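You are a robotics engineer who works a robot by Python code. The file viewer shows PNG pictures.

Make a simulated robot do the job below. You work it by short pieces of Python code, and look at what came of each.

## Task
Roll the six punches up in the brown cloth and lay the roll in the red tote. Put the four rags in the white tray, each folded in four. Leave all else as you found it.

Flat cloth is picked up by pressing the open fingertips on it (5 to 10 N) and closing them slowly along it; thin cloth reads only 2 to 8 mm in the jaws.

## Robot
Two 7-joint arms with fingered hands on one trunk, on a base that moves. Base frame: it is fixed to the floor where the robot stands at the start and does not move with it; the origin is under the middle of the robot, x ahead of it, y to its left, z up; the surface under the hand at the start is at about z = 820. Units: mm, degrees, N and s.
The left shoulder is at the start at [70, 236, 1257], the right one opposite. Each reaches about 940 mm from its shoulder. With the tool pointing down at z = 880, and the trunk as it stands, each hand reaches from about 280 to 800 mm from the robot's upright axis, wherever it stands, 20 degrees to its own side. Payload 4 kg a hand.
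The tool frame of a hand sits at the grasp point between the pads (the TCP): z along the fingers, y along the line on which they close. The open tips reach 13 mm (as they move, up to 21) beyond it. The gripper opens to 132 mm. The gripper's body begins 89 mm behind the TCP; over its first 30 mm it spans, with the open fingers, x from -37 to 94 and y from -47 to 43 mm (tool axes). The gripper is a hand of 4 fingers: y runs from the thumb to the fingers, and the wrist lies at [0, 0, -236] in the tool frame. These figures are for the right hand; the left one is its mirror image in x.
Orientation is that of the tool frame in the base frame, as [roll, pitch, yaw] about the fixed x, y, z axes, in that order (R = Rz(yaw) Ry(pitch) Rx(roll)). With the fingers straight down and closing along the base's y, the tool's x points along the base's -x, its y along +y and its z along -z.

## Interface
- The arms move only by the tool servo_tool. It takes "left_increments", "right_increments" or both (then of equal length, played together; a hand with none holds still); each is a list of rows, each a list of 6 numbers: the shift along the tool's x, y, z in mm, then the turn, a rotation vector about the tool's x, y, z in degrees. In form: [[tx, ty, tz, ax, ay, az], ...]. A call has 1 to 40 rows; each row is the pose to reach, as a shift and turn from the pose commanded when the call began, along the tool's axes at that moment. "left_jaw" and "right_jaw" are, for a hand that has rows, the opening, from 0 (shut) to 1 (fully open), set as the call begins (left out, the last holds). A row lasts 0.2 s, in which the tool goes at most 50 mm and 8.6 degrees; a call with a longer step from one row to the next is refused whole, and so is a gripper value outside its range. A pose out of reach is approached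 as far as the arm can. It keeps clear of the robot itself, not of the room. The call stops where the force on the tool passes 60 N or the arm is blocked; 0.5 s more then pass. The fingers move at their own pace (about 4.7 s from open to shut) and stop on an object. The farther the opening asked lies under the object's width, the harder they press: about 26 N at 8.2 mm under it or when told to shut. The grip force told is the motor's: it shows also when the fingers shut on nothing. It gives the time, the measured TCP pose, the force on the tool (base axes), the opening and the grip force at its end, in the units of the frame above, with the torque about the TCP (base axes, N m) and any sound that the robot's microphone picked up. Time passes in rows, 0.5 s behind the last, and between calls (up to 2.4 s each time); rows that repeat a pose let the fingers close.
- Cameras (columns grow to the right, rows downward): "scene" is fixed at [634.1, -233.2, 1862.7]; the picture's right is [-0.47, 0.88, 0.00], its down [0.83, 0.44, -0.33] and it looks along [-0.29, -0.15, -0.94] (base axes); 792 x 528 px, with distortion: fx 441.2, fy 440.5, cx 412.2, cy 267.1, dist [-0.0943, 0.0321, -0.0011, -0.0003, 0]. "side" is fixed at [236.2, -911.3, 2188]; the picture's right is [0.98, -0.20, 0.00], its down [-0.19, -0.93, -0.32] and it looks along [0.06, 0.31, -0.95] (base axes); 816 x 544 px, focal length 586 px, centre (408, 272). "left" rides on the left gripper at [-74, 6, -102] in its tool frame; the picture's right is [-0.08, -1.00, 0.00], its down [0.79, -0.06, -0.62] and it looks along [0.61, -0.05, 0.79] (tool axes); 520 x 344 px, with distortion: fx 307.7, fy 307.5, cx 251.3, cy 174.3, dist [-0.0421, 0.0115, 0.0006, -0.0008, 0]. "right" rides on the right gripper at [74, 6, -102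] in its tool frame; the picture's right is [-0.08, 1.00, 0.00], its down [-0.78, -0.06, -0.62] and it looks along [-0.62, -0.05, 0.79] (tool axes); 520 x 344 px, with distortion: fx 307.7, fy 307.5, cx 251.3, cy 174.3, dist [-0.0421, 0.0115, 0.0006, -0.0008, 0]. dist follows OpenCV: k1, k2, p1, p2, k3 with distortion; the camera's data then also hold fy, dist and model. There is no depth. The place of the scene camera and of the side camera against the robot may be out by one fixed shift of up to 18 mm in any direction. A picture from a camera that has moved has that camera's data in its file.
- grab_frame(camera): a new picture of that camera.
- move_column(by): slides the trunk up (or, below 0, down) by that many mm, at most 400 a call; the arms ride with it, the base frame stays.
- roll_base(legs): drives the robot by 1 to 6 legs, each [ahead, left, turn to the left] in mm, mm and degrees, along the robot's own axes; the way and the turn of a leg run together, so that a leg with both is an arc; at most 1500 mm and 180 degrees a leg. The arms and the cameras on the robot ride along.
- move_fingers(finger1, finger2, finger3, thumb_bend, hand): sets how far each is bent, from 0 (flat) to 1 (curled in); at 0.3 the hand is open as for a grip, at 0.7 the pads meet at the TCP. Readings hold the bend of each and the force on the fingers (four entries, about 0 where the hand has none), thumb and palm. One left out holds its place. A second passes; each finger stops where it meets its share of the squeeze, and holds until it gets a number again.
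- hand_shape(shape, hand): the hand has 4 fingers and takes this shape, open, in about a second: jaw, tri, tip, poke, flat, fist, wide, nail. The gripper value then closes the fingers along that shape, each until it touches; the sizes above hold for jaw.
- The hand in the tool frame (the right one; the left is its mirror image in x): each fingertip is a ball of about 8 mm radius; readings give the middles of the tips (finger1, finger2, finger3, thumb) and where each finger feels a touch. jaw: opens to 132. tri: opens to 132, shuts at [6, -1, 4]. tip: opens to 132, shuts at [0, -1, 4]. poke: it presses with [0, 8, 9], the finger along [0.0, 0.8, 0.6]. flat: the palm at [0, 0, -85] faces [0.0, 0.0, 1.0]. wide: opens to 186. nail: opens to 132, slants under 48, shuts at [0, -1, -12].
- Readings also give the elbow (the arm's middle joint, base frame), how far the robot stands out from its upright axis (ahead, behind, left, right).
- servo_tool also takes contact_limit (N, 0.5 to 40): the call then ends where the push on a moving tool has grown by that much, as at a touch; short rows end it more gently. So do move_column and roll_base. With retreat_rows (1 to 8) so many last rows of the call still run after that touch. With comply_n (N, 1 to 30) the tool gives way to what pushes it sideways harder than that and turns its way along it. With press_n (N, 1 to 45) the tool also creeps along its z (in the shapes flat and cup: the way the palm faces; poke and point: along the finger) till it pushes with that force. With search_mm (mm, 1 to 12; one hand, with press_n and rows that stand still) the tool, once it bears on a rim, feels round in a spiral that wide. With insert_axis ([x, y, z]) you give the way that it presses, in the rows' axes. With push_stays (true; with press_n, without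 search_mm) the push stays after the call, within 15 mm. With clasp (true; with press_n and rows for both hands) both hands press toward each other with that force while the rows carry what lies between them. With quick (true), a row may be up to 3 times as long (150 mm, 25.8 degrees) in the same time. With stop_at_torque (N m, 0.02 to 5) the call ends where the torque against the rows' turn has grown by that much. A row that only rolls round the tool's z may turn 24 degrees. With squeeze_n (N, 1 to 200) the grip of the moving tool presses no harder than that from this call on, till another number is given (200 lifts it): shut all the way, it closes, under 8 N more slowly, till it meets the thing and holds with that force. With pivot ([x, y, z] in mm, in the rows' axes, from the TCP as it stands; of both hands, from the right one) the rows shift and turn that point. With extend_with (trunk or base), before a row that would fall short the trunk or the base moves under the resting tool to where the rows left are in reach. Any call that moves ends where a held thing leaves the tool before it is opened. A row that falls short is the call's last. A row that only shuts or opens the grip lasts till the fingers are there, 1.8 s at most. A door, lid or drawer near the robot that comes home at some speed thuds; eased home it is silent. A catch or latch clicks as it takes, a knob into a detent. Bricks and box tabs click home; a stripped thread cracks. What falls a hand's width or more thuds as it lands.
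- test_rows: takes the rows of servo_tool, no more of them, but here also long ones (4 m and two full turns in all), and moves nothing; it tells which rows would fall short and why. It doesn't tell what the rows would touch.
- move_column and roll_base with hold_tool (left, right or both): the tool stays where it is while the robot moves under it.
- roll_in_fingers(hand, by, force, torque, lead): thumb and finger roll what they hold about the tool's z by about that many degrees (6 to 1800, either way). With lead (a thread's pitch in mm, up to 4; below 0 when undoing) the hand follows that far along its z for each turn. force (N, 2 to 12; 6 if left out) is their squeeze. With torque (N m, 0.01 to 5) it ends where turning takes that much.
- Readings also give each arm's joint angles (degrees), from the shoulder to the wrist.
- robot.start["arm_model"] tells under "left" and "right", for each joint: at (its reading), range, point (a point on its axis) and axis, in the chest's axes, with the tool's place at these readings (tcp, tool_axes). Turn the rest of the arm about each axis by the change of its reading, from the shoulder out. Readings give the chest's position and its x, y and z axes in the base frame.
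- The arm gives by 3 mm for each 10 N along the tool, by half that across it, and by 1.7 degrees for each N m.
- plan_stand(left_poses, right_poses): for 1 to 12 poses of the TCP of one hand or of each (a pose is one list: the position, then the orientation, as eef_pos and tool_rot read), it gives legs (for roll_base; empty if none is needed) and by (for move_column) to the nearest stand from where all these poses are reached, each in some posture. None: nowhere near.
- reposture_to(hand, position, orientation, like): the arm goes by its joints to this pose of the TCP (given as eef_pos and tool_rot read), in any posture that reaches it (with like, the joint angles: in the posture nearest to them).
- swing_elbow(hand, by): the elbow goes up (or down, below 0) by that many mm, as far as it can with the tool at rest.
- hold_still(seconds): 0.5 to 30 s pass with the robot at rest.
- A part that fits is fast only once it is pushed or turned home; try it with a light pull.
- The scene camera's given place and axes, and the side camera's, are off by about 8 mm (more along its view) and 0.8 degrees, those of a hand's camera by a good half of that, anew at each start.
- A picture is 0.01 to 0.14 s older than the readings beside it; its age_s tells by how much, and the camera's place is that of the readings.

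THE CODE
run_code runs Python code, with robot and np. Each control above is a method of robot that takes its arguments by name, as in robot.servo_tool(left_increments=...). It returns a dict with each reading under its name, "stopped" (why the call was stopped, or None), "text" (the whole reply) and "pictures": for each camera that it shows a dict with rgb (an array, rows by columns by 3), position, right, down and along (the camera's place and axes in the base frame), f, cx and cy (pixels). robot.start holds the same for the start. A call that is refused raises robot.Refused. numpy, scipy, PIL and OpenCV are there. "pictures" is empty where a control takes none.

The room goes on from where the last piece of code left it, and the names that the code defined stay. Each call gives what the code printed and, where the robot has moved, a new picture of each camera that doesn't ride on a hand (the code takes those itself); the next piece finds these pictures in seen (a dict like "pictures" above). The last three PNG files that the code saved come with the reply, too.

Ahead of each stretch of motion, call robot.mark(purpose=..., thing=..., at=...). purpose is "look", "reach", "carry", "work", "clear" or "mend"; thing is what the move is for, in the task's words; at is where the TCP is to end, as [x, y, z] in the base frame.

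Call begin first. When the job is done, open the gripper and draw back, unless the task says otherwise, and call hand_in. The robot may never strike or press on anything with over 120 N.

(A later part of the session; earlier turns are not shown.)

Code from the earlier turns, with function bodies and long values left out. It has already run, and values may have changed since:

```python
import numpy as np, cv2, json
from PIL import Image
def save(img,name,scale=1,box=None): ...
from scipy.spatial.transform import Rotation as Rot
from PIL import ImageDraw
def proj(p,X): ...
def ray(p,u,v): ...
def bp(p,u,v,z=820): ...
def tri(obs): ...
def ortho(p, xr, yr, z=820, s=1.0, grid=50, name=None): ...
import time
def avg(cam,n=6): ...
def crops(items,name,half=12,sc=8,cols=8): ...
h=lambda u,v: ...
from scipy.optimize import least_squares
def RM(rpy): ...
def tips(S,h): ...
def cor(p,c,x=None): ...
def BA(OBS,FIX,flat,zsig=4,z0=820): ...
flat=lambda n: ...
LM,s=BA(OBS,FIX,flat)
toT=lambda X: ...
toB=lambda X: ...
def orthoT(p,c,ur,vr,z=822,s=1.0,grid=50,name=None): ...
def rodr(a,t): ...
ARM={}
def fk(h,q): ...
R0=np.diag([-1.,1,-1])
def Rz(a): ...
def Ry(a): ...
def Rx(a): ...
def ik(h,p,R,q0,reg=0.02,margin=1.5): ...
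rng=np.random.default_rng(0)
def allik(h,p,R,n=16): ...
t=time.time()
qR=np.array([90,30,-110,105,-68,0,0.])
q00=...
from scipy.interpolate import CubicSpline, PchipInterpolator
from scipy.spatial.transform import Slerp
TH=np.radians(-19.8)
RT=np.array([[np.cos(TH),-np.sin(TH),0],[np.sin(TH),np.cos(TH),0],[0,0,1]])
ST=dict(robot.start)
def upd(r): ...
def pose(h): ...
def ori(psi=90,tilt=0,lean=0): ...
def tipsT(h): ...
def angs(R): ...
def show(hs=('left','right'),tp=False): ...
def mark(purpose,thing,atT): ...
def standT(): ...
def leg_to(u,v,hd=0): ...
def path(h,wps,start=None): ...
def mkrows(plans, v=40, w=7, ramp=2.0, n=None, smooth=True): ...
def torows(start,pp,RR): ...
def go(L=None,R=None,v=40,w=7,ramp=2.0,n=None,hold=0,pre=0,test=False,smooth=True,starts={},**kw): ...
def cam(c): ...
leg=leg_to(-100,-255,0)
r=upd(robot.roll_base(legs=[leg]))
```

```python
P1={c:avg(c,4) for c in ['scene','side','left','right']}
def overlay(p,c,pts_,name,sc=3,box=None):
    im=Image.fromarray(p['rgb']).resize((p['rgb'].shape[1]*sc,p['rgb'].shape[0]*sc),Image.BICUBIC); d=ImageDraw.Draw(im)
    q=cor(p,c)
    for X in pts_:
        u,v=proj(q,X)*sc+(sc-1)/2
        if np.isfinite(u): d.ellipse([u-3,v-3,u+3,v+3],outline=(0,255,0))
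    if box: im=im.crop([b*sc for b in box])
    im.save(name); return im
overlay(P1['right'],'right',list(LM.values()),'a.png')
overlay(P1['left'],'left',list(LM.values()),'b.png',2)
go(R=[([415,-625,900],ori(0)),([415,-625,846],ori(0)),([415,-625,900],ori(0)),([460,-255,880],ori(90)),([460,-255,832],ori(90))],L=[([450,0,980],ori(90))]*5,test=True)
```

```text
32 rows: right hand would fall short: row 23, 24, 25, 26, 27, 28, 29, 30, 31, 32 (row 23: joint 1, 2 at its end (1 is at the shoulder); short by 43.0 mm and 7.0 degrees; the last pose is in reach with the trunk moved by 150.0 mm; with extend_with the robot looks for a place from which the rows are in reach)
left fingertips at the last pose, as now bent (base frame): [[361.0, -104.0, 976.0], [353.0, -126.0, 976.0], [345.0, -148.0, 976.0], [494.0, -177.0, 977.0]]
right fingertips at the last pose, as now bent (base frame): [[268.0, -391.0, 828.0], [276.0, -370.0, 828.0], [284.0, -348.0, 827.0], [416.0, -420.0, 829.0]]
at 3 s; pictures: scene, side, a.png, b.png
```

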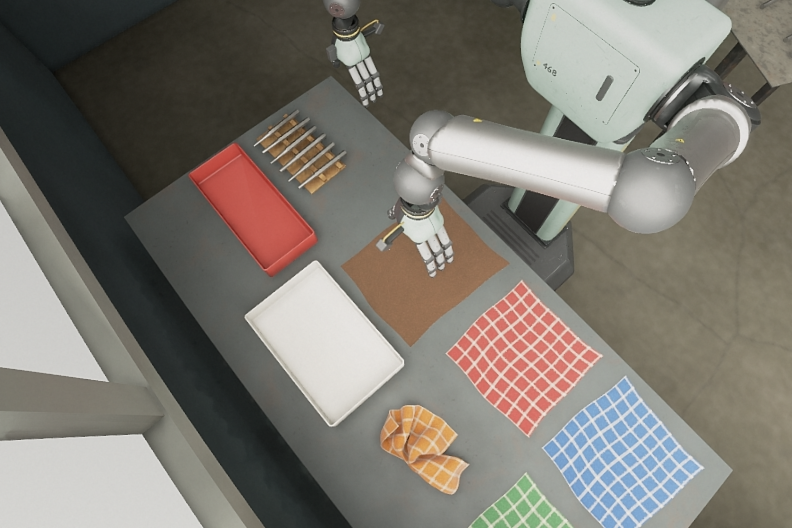

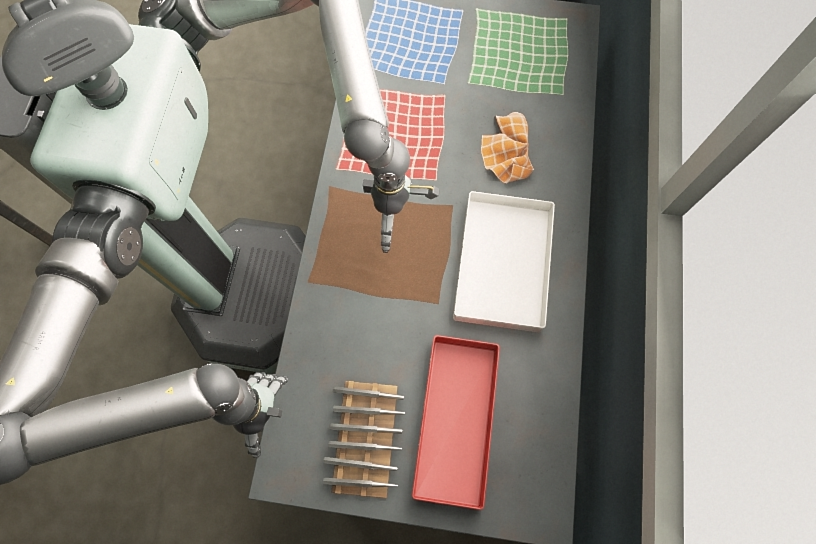

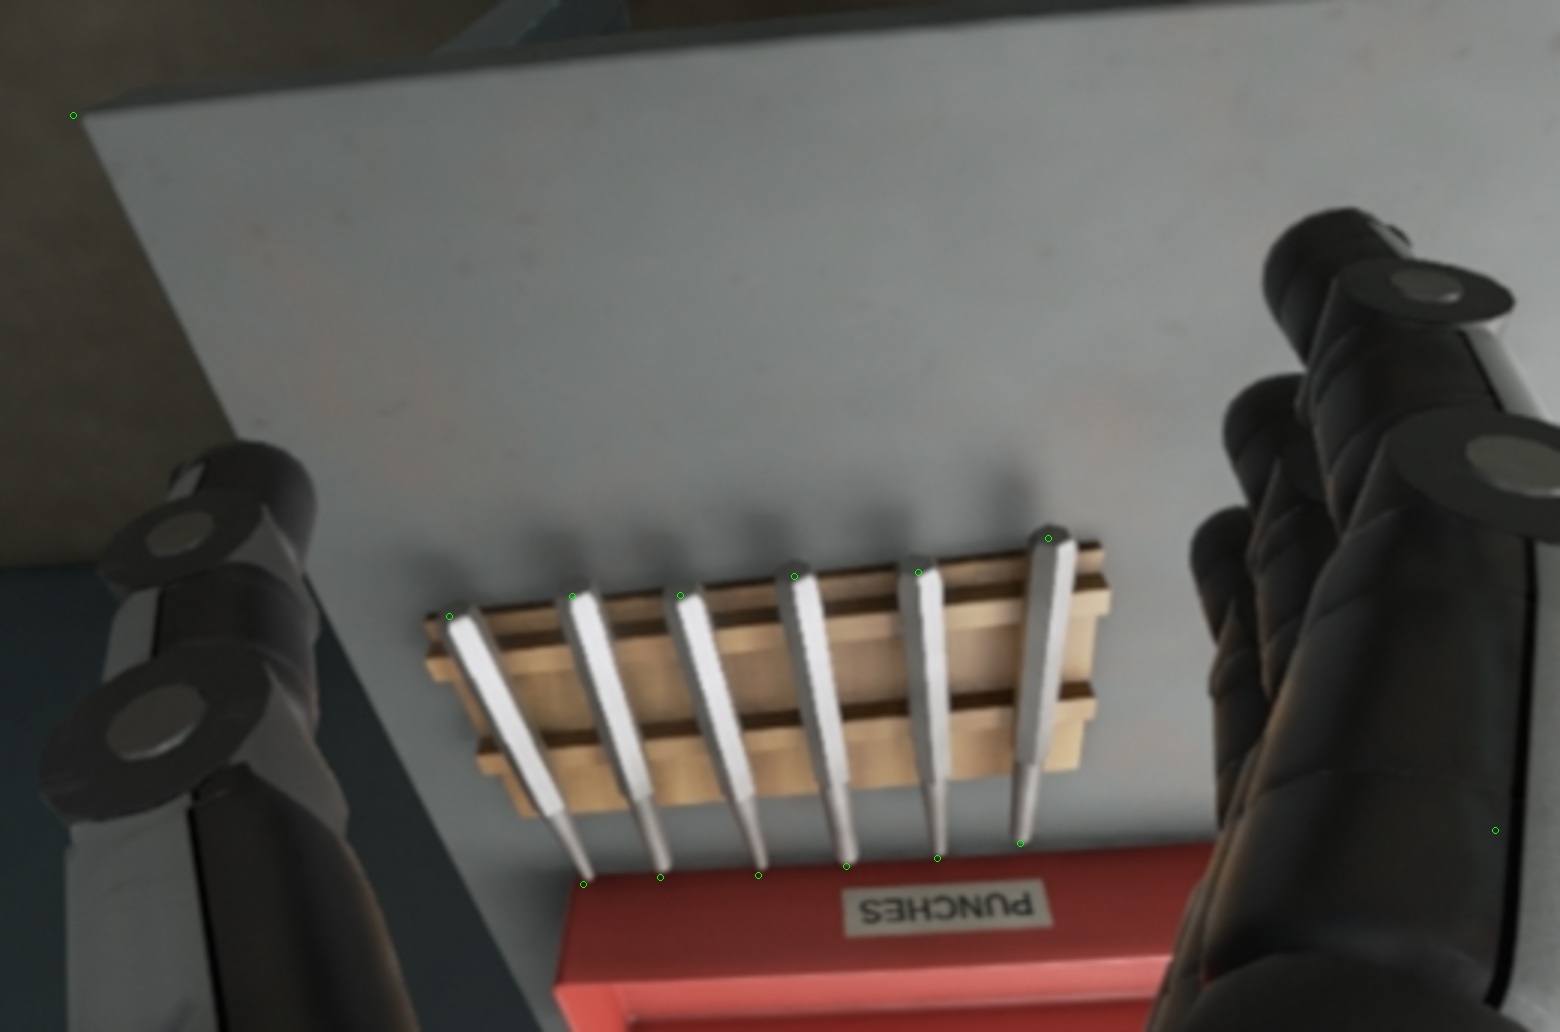

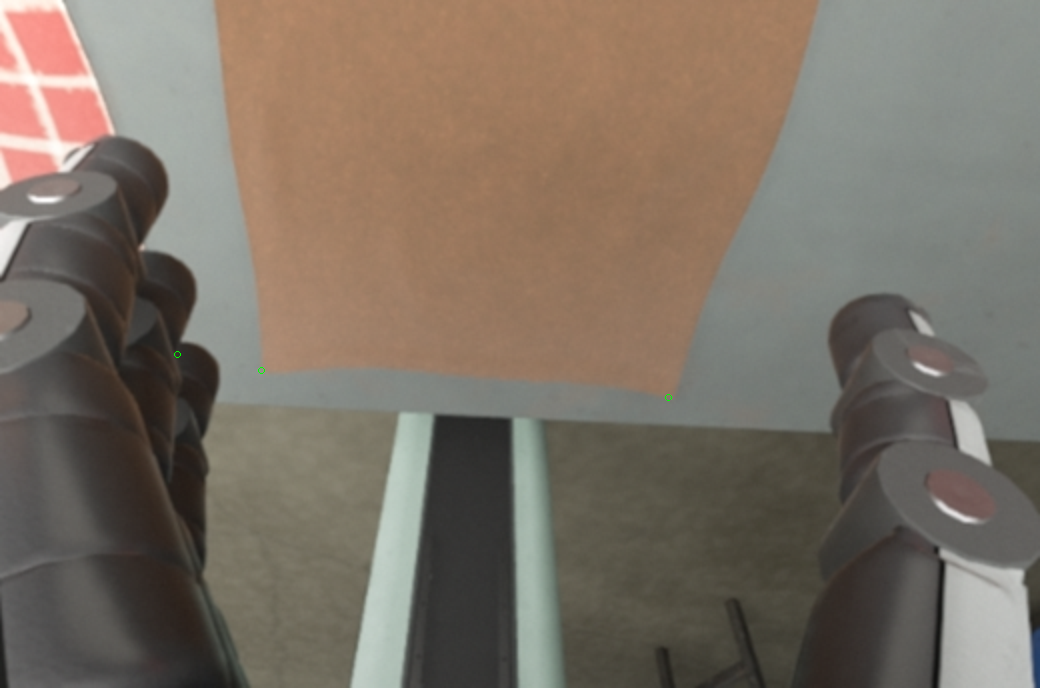

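```python
def chest():
    C=np.array(ST['chest axes']).T; U,_,Vt=np.linalg.svd(C); return np.array(ST['chest position']),U@Vt
def ikT(h,pT,RTool,q0,**k):
    c,C=chest(); return ik(h,C.T@(toB(pT)-c),C.T@RT@RTool,q0,**k)
def fkT(h,q):
    c,C=chest(); p,R,pp,_=fk(h,q); return toT(C@p+c),RT.T@C@R,toT(pp@C.T+c)
print(fkT('right',ST['right_joint angles'])[0],pose('right')[0])
q0=np.array(ST['right_joint angles'])
qg,ep,er,_=ikT('right',[410,-626,920],ori(0),[95,50,-115,95,-66,0,45]); print(qg.round(),ep,er)
for s_ in np.linspace(0,1,11):
    p,R,pp=fkT('right',q0+(qg-q0)*s_); print(p.round(),angs(R).round(),pp[3].round())
for k in ['p0H','p0T','p1H','p1T','p2H','p2T','p3H','p3T','p4H','p4T','p5H','p5T']: print(k,toT(LM[k]).round(1))
orthoT(P1['right'],'right',(320,560),(-860,-570),z=849,s=4,grid=10,name='a.png')
```

```text
[ 229.94508634 -708.79219645  961.76606397] [ 232.62764704 -710.5046853   959.5       ]
[ 110.   55. -123.  100.  -72.    8.   42.] 0.0011329563608957261 0.0005533038177475303
[ 230. -709.  962.] [-0.  0.  0.] [ -16. -828. 1354.]
[ 234. -702.  943.] [-5. -1.  6.] [ -26. -836. 1321.]
[ 244. -686.  923.] [-8. -1. 10.] [ -24. -841. 1288.]
[ 258. -663.  905.] [-9. -1. 15.] [ -11. -841. 1259.]
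[ 275. -637.  891.] [-9. -1. 18.] [  11. -839. 1236.]
[ 294. -612.  881.] [-8.  0. 20.] [  39. -833. 1223.]
[ 313. -592.  876.] [-6.  2. 20.] [  72. -824. 1220.]
[ 334. -581.  876.] [-4.  2. 17.] [ 105. -812. 1228.]
[ 357. -581.  882.] [-2.  3. 13.] [ 135. -798. 1248.]
[ 382. -596.  895.] [-0.  2.  7.] [ 160. -782. 1278.]
[ 410. -626.  920.] [-0. -0.  0.] [ 176. -765. 1316.]
p0H [ 342.  -628.4  842.7]
p0T [ 501.3 -621.4  845.7]
p1H [ 350.  -668.5  845.4]
p1T [ 509.1 -655.2  845.9]
p2H [ 349.2 -707.2  844.7]
p2T [ 509.4 -693.3  847.1]
p3H [ 353.4 -743.4  845.6]
p3T [ 513.4 -730.6  846.9]
p4H [ 350.  -777.4  846.9]
p4T [ 510.6 -772.2  847.2]
p5H [ 356.6 -819.3  845.4]
p5T [ 516.3 -806.3  845.6]
at 3 s; pictures: a.png
```

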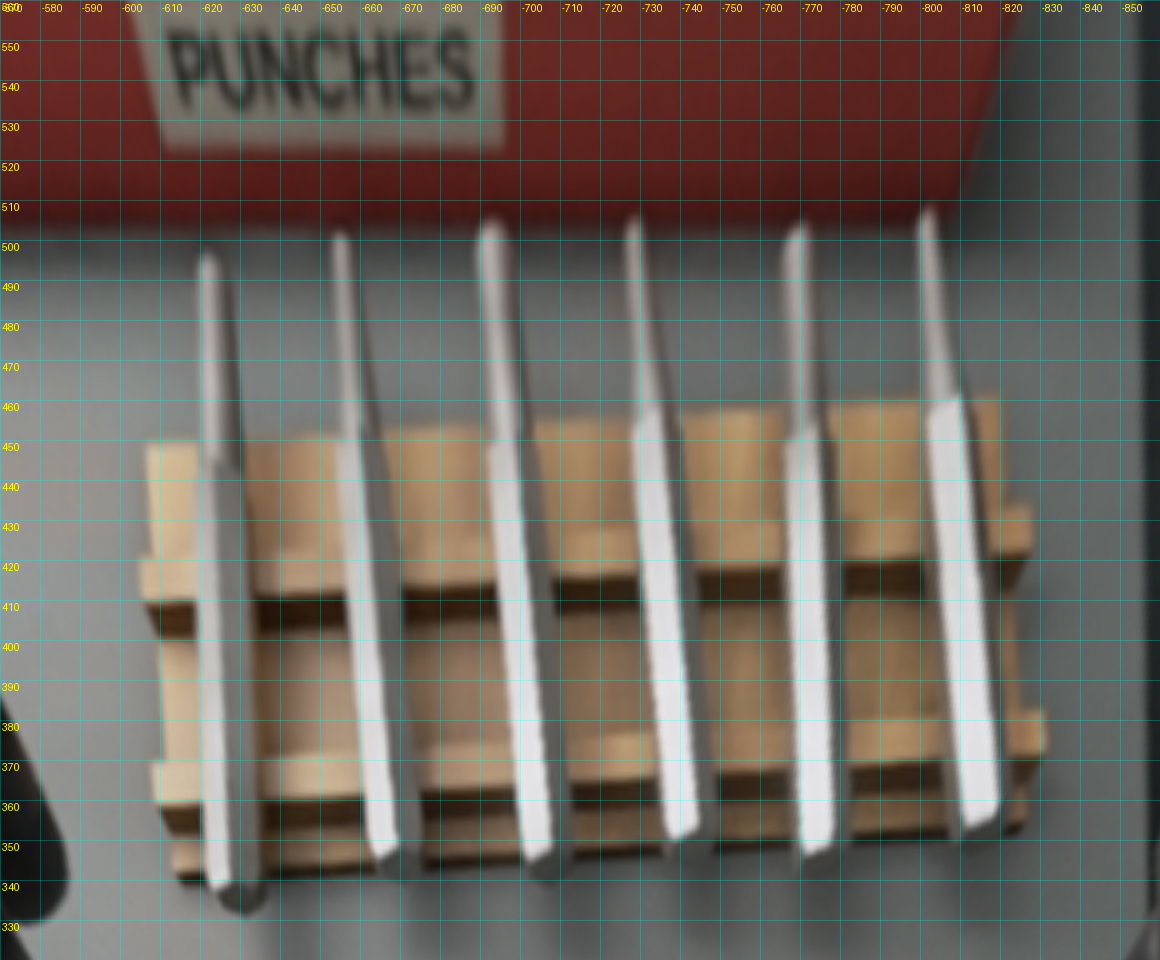

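```python
def rpyB(R): return [float(x) for x in Rot.from_matrix(RT@R).as_euler('xyz',degrees=True)]
mark('reach','punch 1',[405,-626,960])
upd(robot.hand_shape(shape='tip',hand='right'))
r=go(L=[([440,-50,915],ori(90))],R=[([262,-700,985],ori(0))],left_jaw=0.3,right_jaw=0.19)
show(tp=True)
r=upd(robot.reposture_to(hand='right',position=[float(x) for x in toB([405,-626,960])],orientation=rpyB(ori(2)),like=[110,55,-123,100,-72,8,42]))
show(tp=True)
pr=cam('right'); save(pr['rgb'],'a.png',3)
orthoT(pr,'right',(320,560),(-860,-570),z=849,s=4,grid=10,name='b.png')
```

```text
left T [438.5 -50.1 916.5] psi,tilt,lean [89.7  0.1  0.3] F [-0.2 -0.2  0. ] w 39.1 g 0.0 ff [0.0, 0.0, 0.0, 0.0, 0.0, 0.0] q [ 104.   36. -115.   99.  -72.    8.  -28.]
   tips [[-22.8, 27.7, 5.2], [0.1, 28.6, 4.7], [23.0, 27.8, 5.0], [0.3, -30.7, 3.5]] bend [0.58, 0.58, 0.58, 0.58] T [[410.9, -27.2, 911.5], [409.9, -50.1, 911.8], [410.6, -73.0, 911.4], [469.2, -50.6, 912.9]]
right T [ 260.6 -699.3  986.3] psi,tilt,lean [-0.1 -0.2 -0.1] F [-0.1 -0.   0.2] w 24.1 g 0.0 ff [0.1, 0.0, 0.0, 0.1, 0.0, 0.0] q [ -6. 112.  -1. 127. -70.  13.  40.]
   tips [[22.3, 102.4, -11.7], [0.4, 21.3, 4.6], [-23.0, 101.5, -12.2], [-0.4, -21.2, 4.1]] bend [0.02, 0.62, 0.02, 0.63] T [[238.4, -596.8, 997.7], [260.2, -678.0, 981.7], [283.7, -597.8, 998.4], [261.0, -720.5, 982.2]]
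t 7.6 stopped None []
left T [439.4 -49.7 915.8] psi,tilt,lean [89.7  0.2  0.2] F [-0.  -0.2 -0.1] w 39.1 g 0.0 ff [0.0, 0.0, 0.0, 0.0, 0.0, 0.0] q [ 104.   36. -115.   99.  -72.    8.  -28.]
   tips [[-22.8, 27.7, 5.2], [0.1, 28.6, 4.7], [23.0, 27.8, 5.0], [-0.1, -29.1, 3.8]] bend [0.58, 0.58, 0.58, 0.58] T [[411.8, -26.7, 910.8], [410.8, -49.6, 911.2], [411.5, -72.5, 910.8], [468.5, -49.7, 911.9]]
right T [ 405.1 -625.6  960.4] psi,tilt,lean [2.2 0.  0.1] F [-0.1 -0.3  0. ] w 24.1 g 0.0 ff [0.1, 0.1, 0.1, 0.0, 0.0, 0.1] q [ 116.   57. -123.  103.  -76.   11.   41.]
   tips [[22.3, 102.4, -11.7], [0.4, 21.3, 4.6], [-23.0, 101.5, -12.2], [-0.4, -21.2, 4.1]] bend [0.02, 0.62, 0.02, 0.63] T [[378.8, -524.1, 972.3], [403.8, -604.3, 955.8], [424.1, -523.3, 972.8], [406.3, -646.7, 956.3]]
t 12.6 stopped None []
at 13 s; pictures: scene, side, a.png, b.png
```

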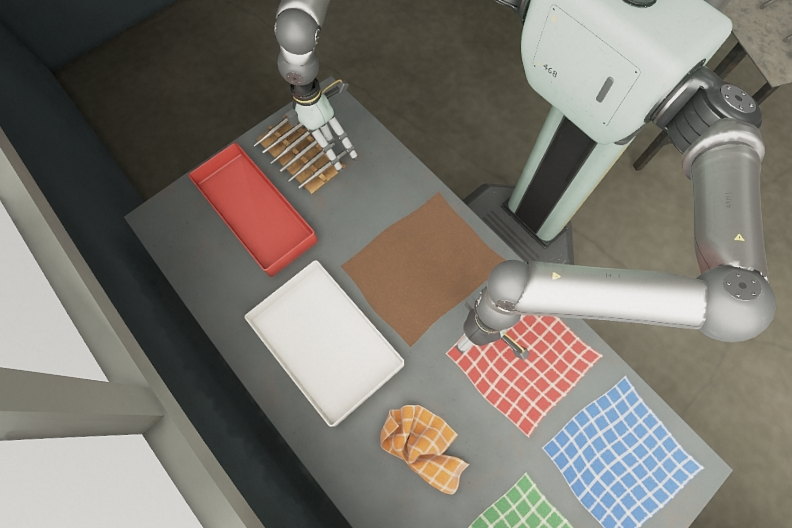

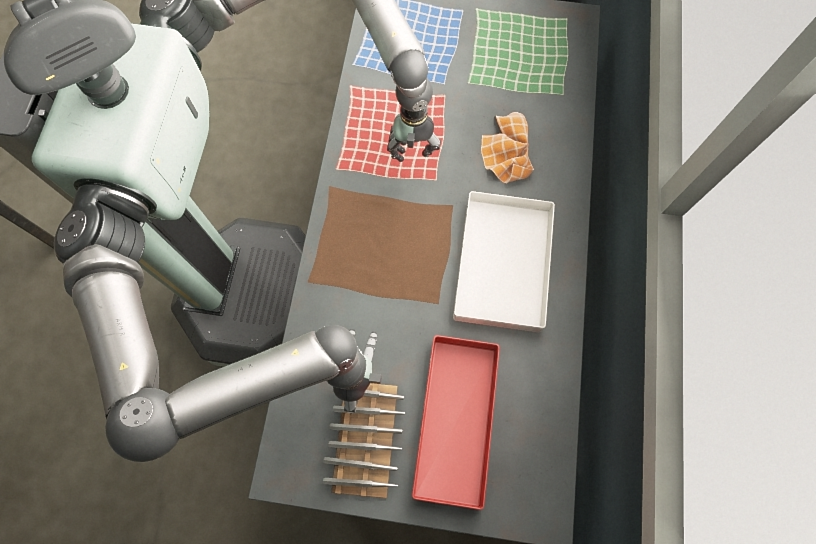

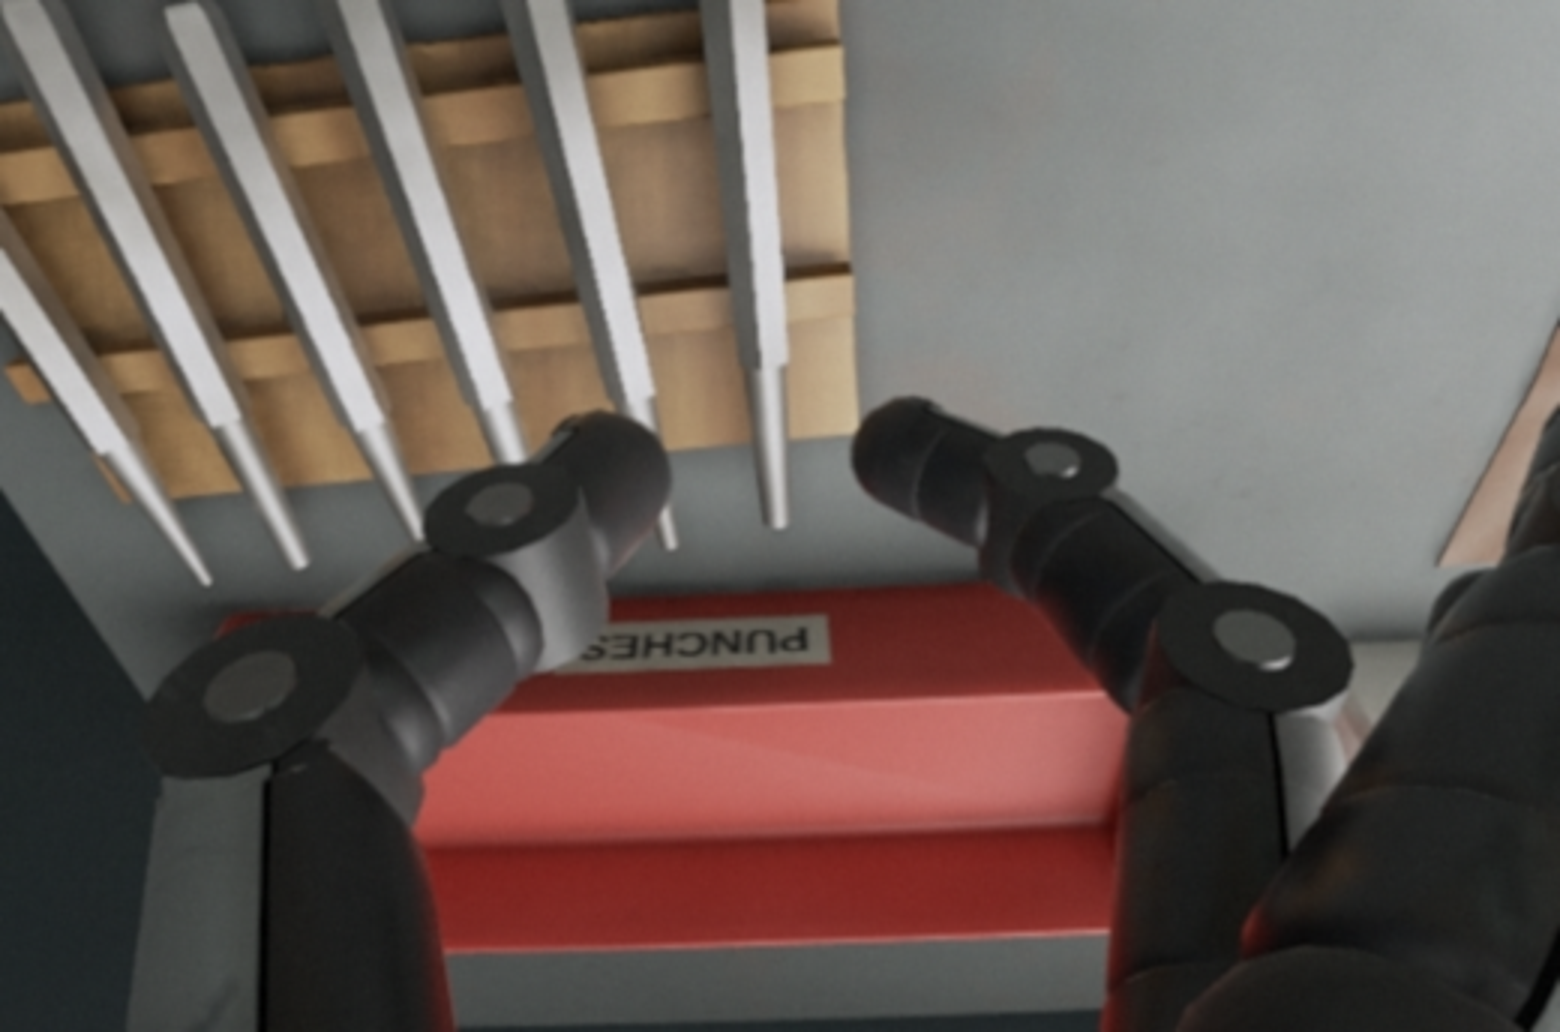

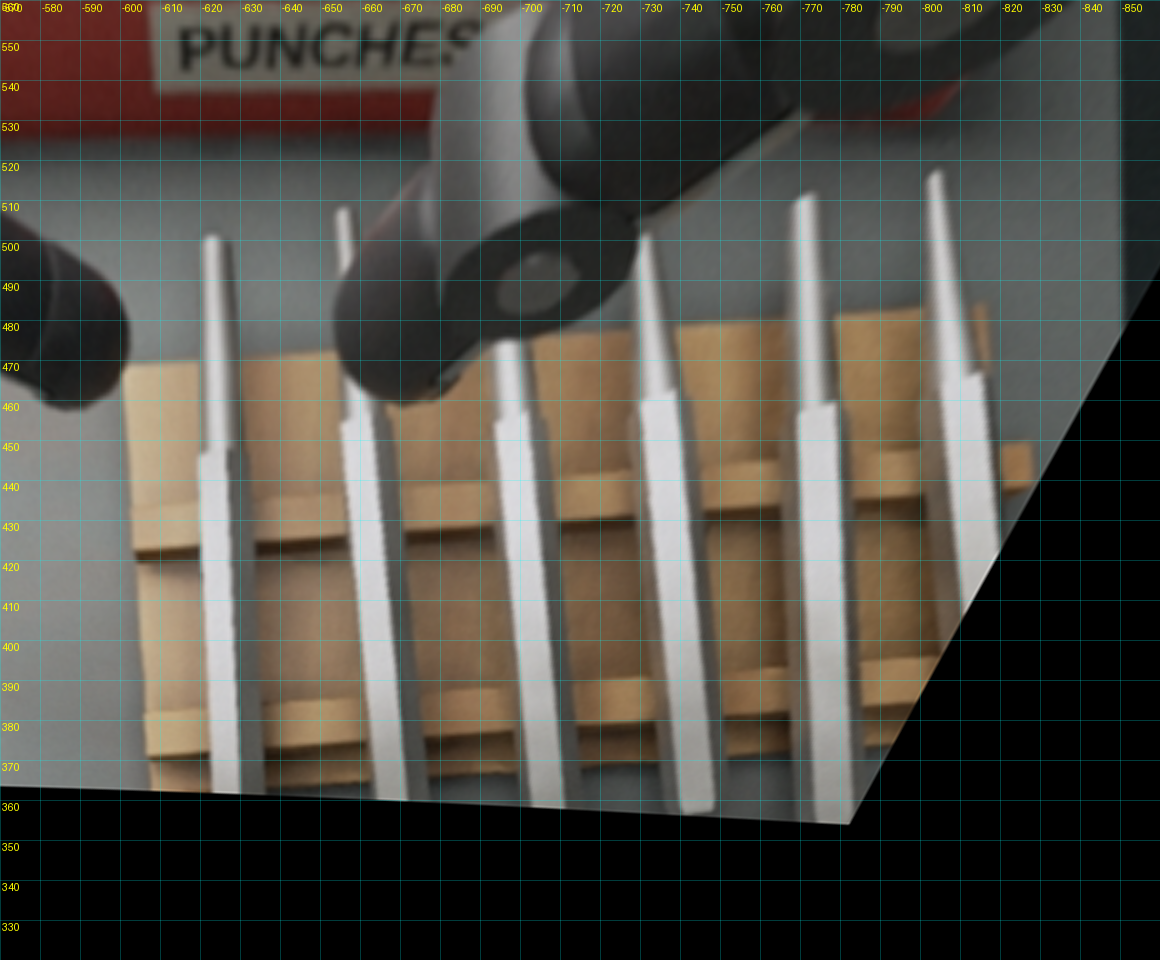

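```python
mark('reach','punch 1',[407,-626,849])
go(R=[([407,-624.5,875],ori(2)),([407,-624.5,849],ori(2))],v=[35,18]); show(['right'])
pa=cam('right')
go(R=[([407,-626.5,849],ori(2))],n=2,hold=3,right_jaw=0.0,squeeze_n=12); show(['right'],True)
pb=cam('right')
def side2(a,b,name,sc=1.5):
    im=np.concatenate([a,b],1); save(im,name,sc)
side2(pa['rgb'],pb['rgb'],'a.png')
```

```text
right T [ 407.1 -625.1  848.8] psi,tilt,lean [ 1.8 -0.1 -0.1] F [-0.2 -0.2 -0.4] w 24.1 g 0.0 ff [0.0, 0.0, 0.0, 0.1, 0.1, 0.0] q [  99.   55. -122.   98.  -65.    2.   40.]
t 14.3 stopped None []
right T [ 406.5 -626.   848.4] psi,tilt,lean [ 1.8 -0.  -0.2] F [-0.4 -0.   0. ] w 10.9 g 11.6 ff [0.0, 9.6, 0.0, 0.0, 9.4, 0.1] q [  99.   55. -122.   98.  -66.    2.   40.]
   tips [[21.6, 94.1, -5.4], [-0.3, 13.0, 4.9], [-22.7, 94.0, -4.4], [0.0, -14.5, 2.1]] bend [0.1, 0.67, 0.1, 0.67] T [[381.9, -532.6, 853.5], [406.4, -613.0, 843.5], [426.2, -531.3, 852.5], [406.9, -640.5, 846.4]]
t 15.7 stopped None []
at 16 s; pictures: scene, side, a.png
```

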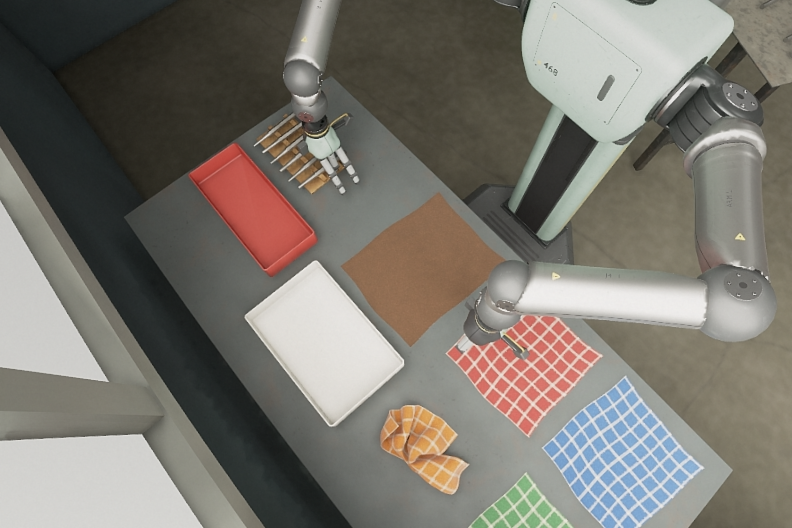

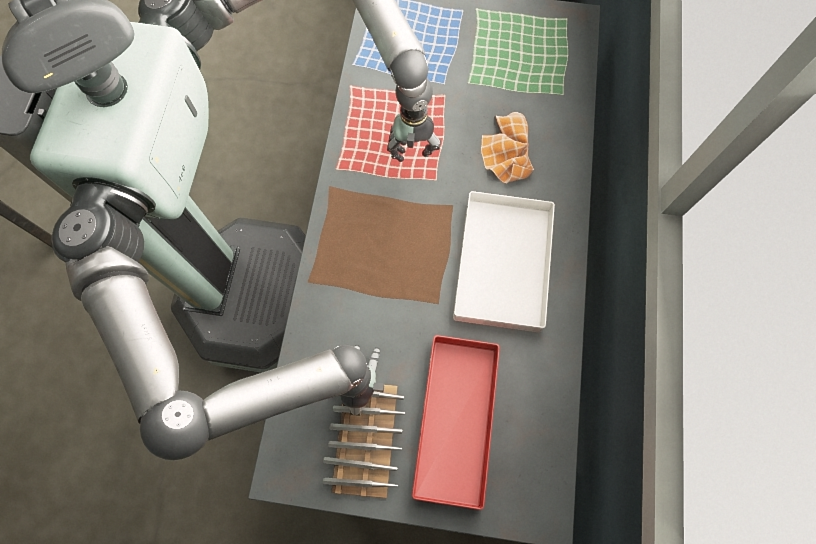

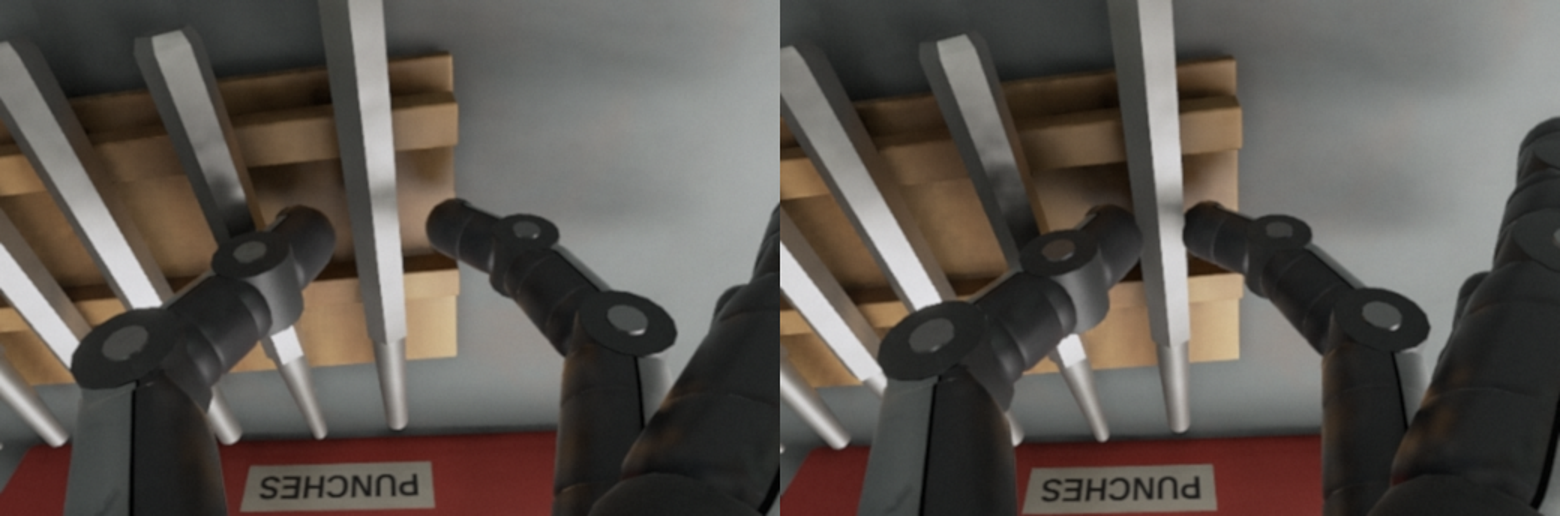

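```python
mark('carry','punch 1',[448,-270,837])
r=go(R=[([407,-626,880],ori(4)),([425,-460,895],ori(48)),([448,-280,872],ori(90)),([448,-270,846],ori(90))],v=[25,42,42,20]); show(['right'],True)
pa=cam('right')
r=go(R=[([448,-270,832],ori(90))],v=2.5,ramp=0.5,contact_limit=2.0); show(['right'],True); print(r['text'][:300])
pb=cam('right'); pl=cam('left')
side2(pa['rgb'],pb['rgb'],'a.png'); save(pl['rgb'],'b.png',2)
```

```text
right T [ 410.  -603.4  888.4] psi,tilt,lean [16.7  0.1  0.1] F [-0.2  0.   0.3] w 0.0 g 6.1 ff [0.0, 0.0, 0.1, 0.0, 0.1, 0.1] q [ 104.   54. -120.  101.  -70.    4.   29.]
   tips [[23.4, 101.6, -11.9], [-0.1, 6.8, 5.5], [-22.3, 101.5, -12.4], [0.5, -7.2, 4.1]] bend [0.02, 0.7, 0.02, 0.7] T [[358.4, -512.8, 900.5], [408.2, -596.8, 882.9], [402.2, -499.8, 900.9], [411.6, -610.4, 884.3]]
t 17.0 stopped stopped in row 5 (right hand): the held thing left the tool; the commanded pose is now the measured one []
Traceback (most recent call last):
  File "code15", line 5, in <module>
    r=go(R=[([448,-270,832],ori(90))],v=2.5,ramp=0.5,contact_limit=2.0); show(['right'],True); print(r['text'][:300])
  File "code10", line 66, in go
    return upd(robot.servo_tool(**args,**kw))
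               ~~~~~~~~~~~~~~~~^^^^^^^^^^^^^
Refused: the rows must be a list of 1 to 40 entries
at 17 s; pictures: scene, side
```

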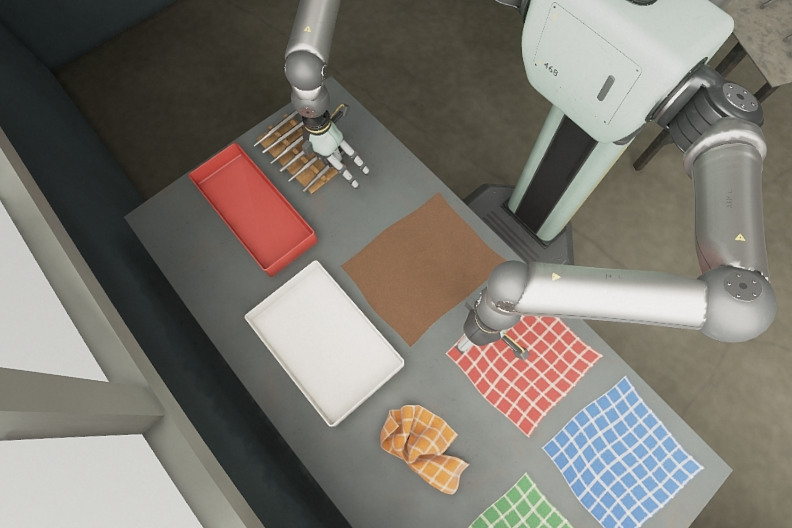

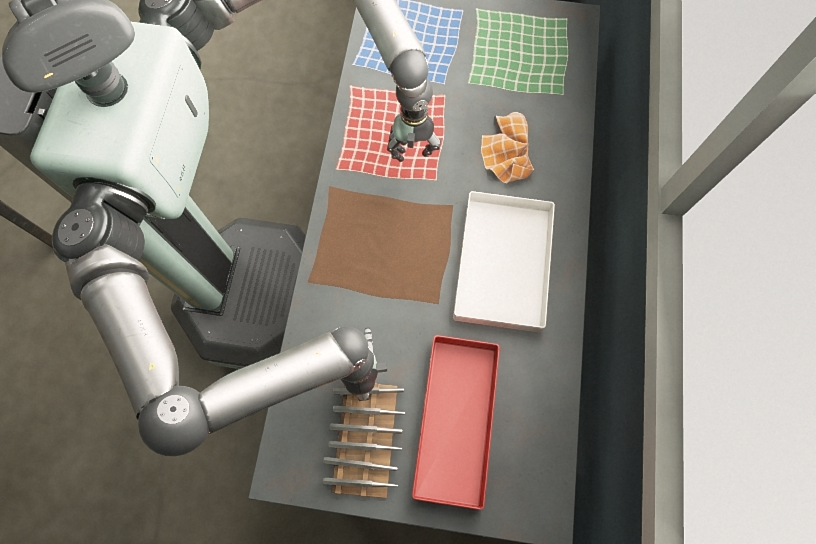

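```python
print(ST['text'])
pr=cam('right'); save(pr['rgb'],'a.png',3)
orthoT(pr,'right',(320,560),(-760,-560),z=845,s=4,grid=10,name='b.png')
```

```text
time_s: 17.0
left_eef_pos: [396.7, -195.4, 915.7]
left_tool_rot: [179.8, 0.2, -110.1]
left_force: [0.0, -0.1, 0.1]
left_ft_torque: [0.02, -0.01, 0.01]
left_width: 39.1
left_grip_force: 0.0
left_shape: jaw
left_bend: [0.58, 0.58, 0.58, 0.58]
left_finger forces: [0.0, 0.0, 0.0, 0.0, 0.0, 0.1]
left_fingertips: [[-22.8, 27.7, 5.2], [0.1, 28.6, 4.7], [23.0, 27.8, 5.0], [-0.1, -29.1, 3.8]]
left_joint angles: [103.3, 36.1, -115.1, 98.6, -71.6, 7.9, -28.5]
left_elbow: [300.1, 60.0, 1315.9]
right_eef_pos: [181.4, -706.6, 888.4]
right_tool_rot: [179.9, -0.1, 176.9]
right_force: [-0.2, 0.1, 0.3]
right_ft_torque: [0.0, -0.04, 0.0]
right_width: 0.0
right_grip_force: 6.1
right_shape: tip
right_bend: [0.02, 0.7, 0.02, 0.7]
right_finger forces: [0.0, 0.0, 0.1, 0.0, 0.1, 0.1]
right_fingertips: [[23.4, 101.6, -11.9], [-0.1, 6.8, 5.5], [-22.3, 101.5, -12.4], [0.5, -7.2, 4.1]]
right_joint angles: [103.6, 53.9, -120.1, 100.8, -69.8, 4.3, 28.6]
right_elbow: [-78.8, -777.9, 1299.0]
right joints allow a turn about the tool's z of: [140.0, -200.0]
trunk travel left (down, up): [-740.0, 200.0]
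robot x, y, heading: [-184.7, -205.8, -20.2]
stands out: [610.0, 290.0, 500.0, 580.0]
chest position: [-179.1, -209.5, 1260.7]
chest axes: [[0.9392, -0.3434, -0.004], [0.3434, 0.9392, 0.0003], [0.0037, -0.0016, 1.0]]
stopped in row 5 (right hand): the held thing left the tool; the commanded pose is now the measured one
at 17 s; pictures: a.png, b.png
```

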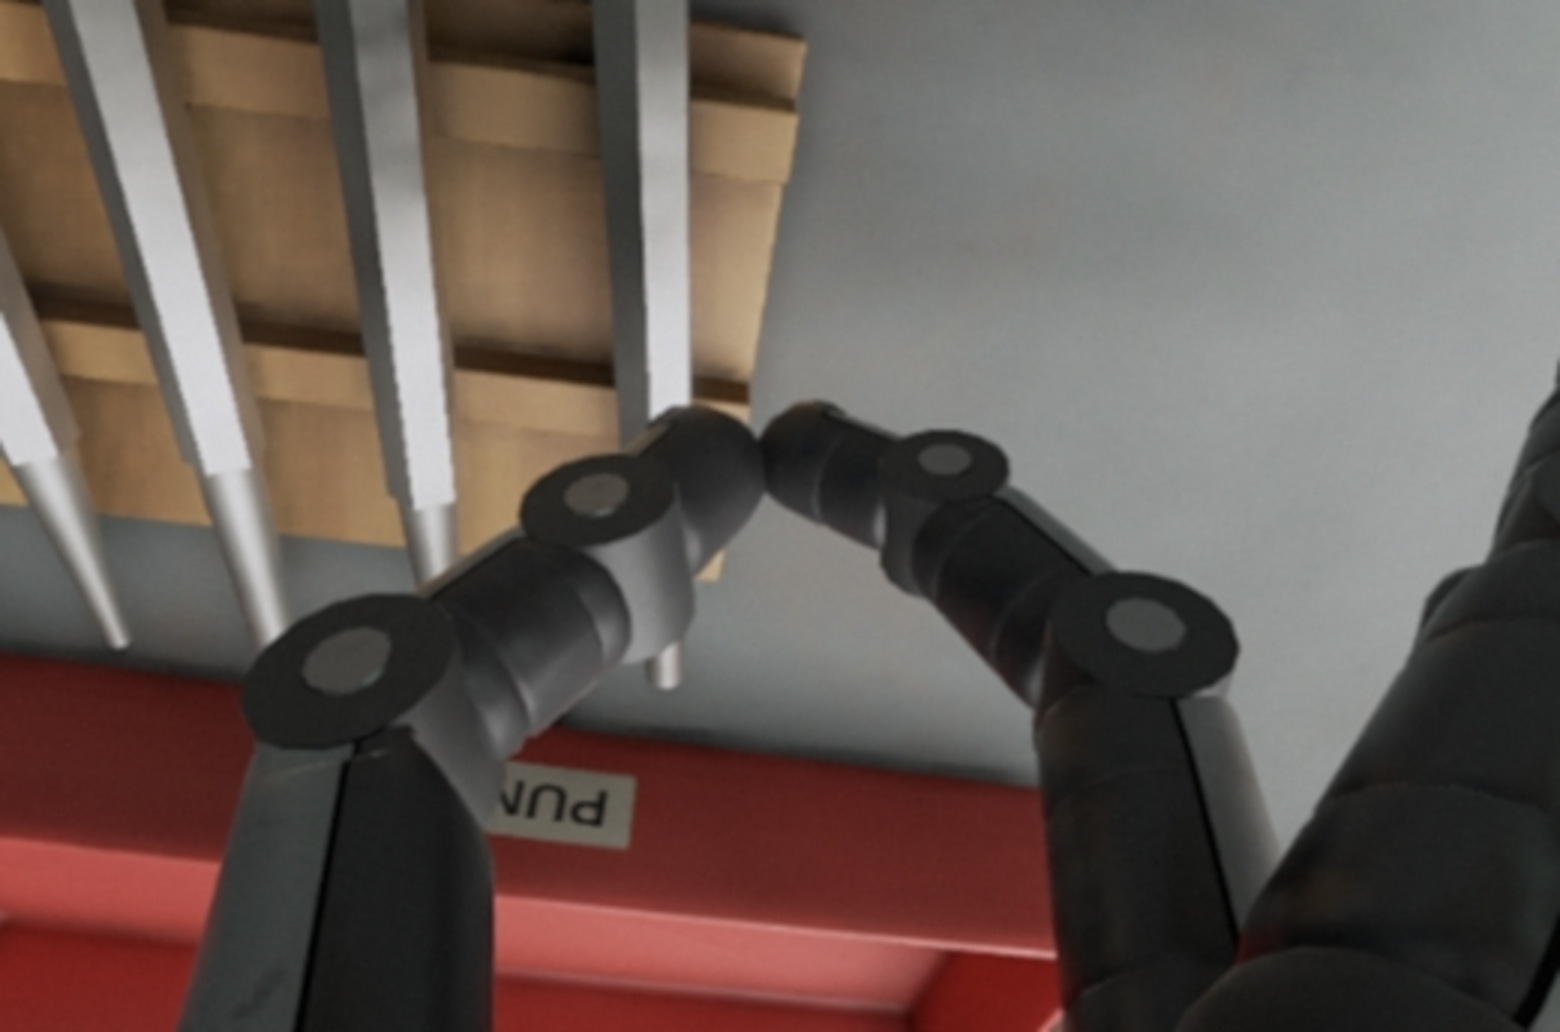

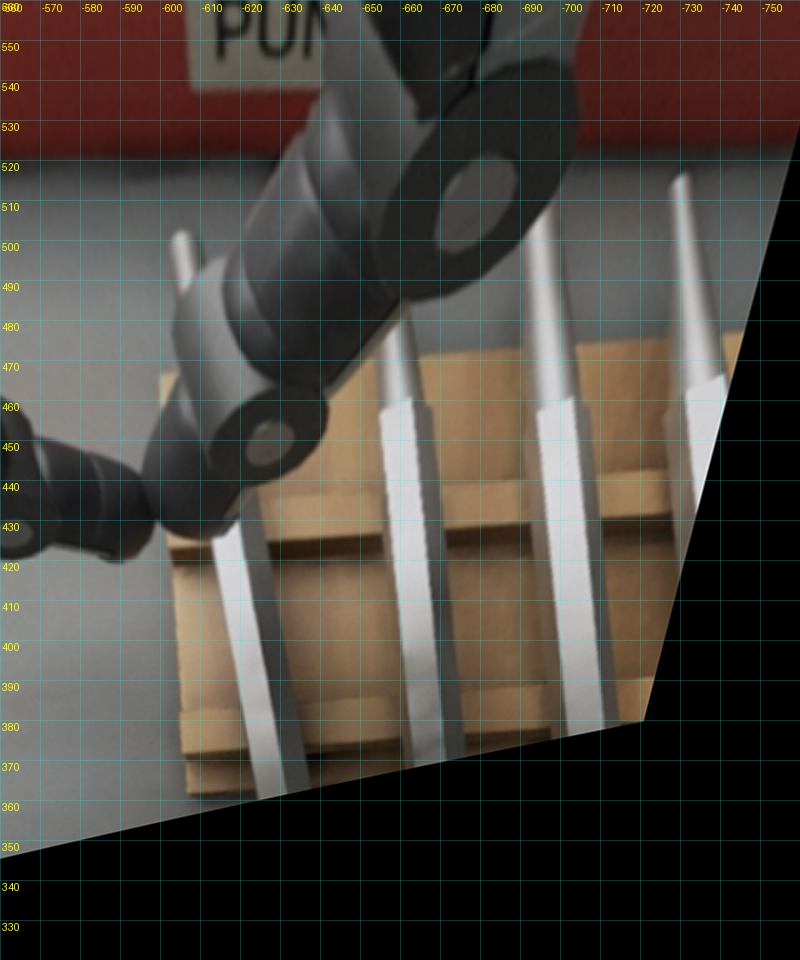

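```python
class Stop(Exception): pass
def chk(r):
    if r['stopped']: 
        show(); raise Stop(r['stopped'])
    return r
def orx(psi,lean): return Rz(psi)@Rx(lean)@R0
mark('mend','punch 1',[405.5,-620,850])
upd(robot.hand_shape(shape='jaw',hand='right'))
chk(go(R=[([405.5,-619,868],orx(10.5,6))],n=18,right_jaw=0.18)); show(['right'],True)
r=go(R=[([405.5,-619.5,846],orx(10.5,6))],v=4,ramp=0.5,contact_limit=2.0); show(['right'],True)
pa=cam('right'); save(pa['rgb'],'a.png',2)
```

```text
right T [ 405.  -619.   868.3] psi,tilt,lean [10.6  1.2  5.9] F [ 0.  -0.3  0.2] w 23.8 g 0.1 ff [0.0, 0.1, 0.0, 0.0, 0.0, 0.1] q [ 100.   58. -119.   97.  -66.    8.   28.]
   tips [[23.0, 19.0, 5.1], [0.3, 19.5, 6.1], [-23.1, 18.8, 5.0], [-0.1, -22.5, 3.3]] bend [0.63, 0.63, 0.63, 0.62] T [[378.8, -604.2, 865.3], [401.0, -599.4, 864.3], [424.1, -595.8, 865.3], [409.2, -640.6, 862.7]]
t 21.6 stopped None []
right T [ 406.4 -619.9  848.1] psi,tilt,lean [10.6  1.2  5.9] F [ 0.2 -0.2  0.6] w 24.1 g 0.1 ff [0.5, 0.0, 0.0, 0.0, 0.0, 0.1] q [  98.   57. -120.   95.  -64.    7.   27.]
   tips [[23.5, 20.0, 4.5], [0.3, 19.5, 6.1], [-23.1, 18.8, 5.0], [-0.1, -22.5, 3.3]] bend [0.63, 0.63, 0.63, 0.62] T [[379.5, -604.2, 845.8], [402.4, -600.3, 844.1], [425.5, -596.7, 845.1], [410.6, -641.5, 842.5]]
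t 23.8 stopped stopped in row 7 (right hand): the force on the tool changed by as much as was asked; the commanded pose now lies on the row's line, as far along as the tool got []
at 24 s; pictures: scene, side, a.png
```

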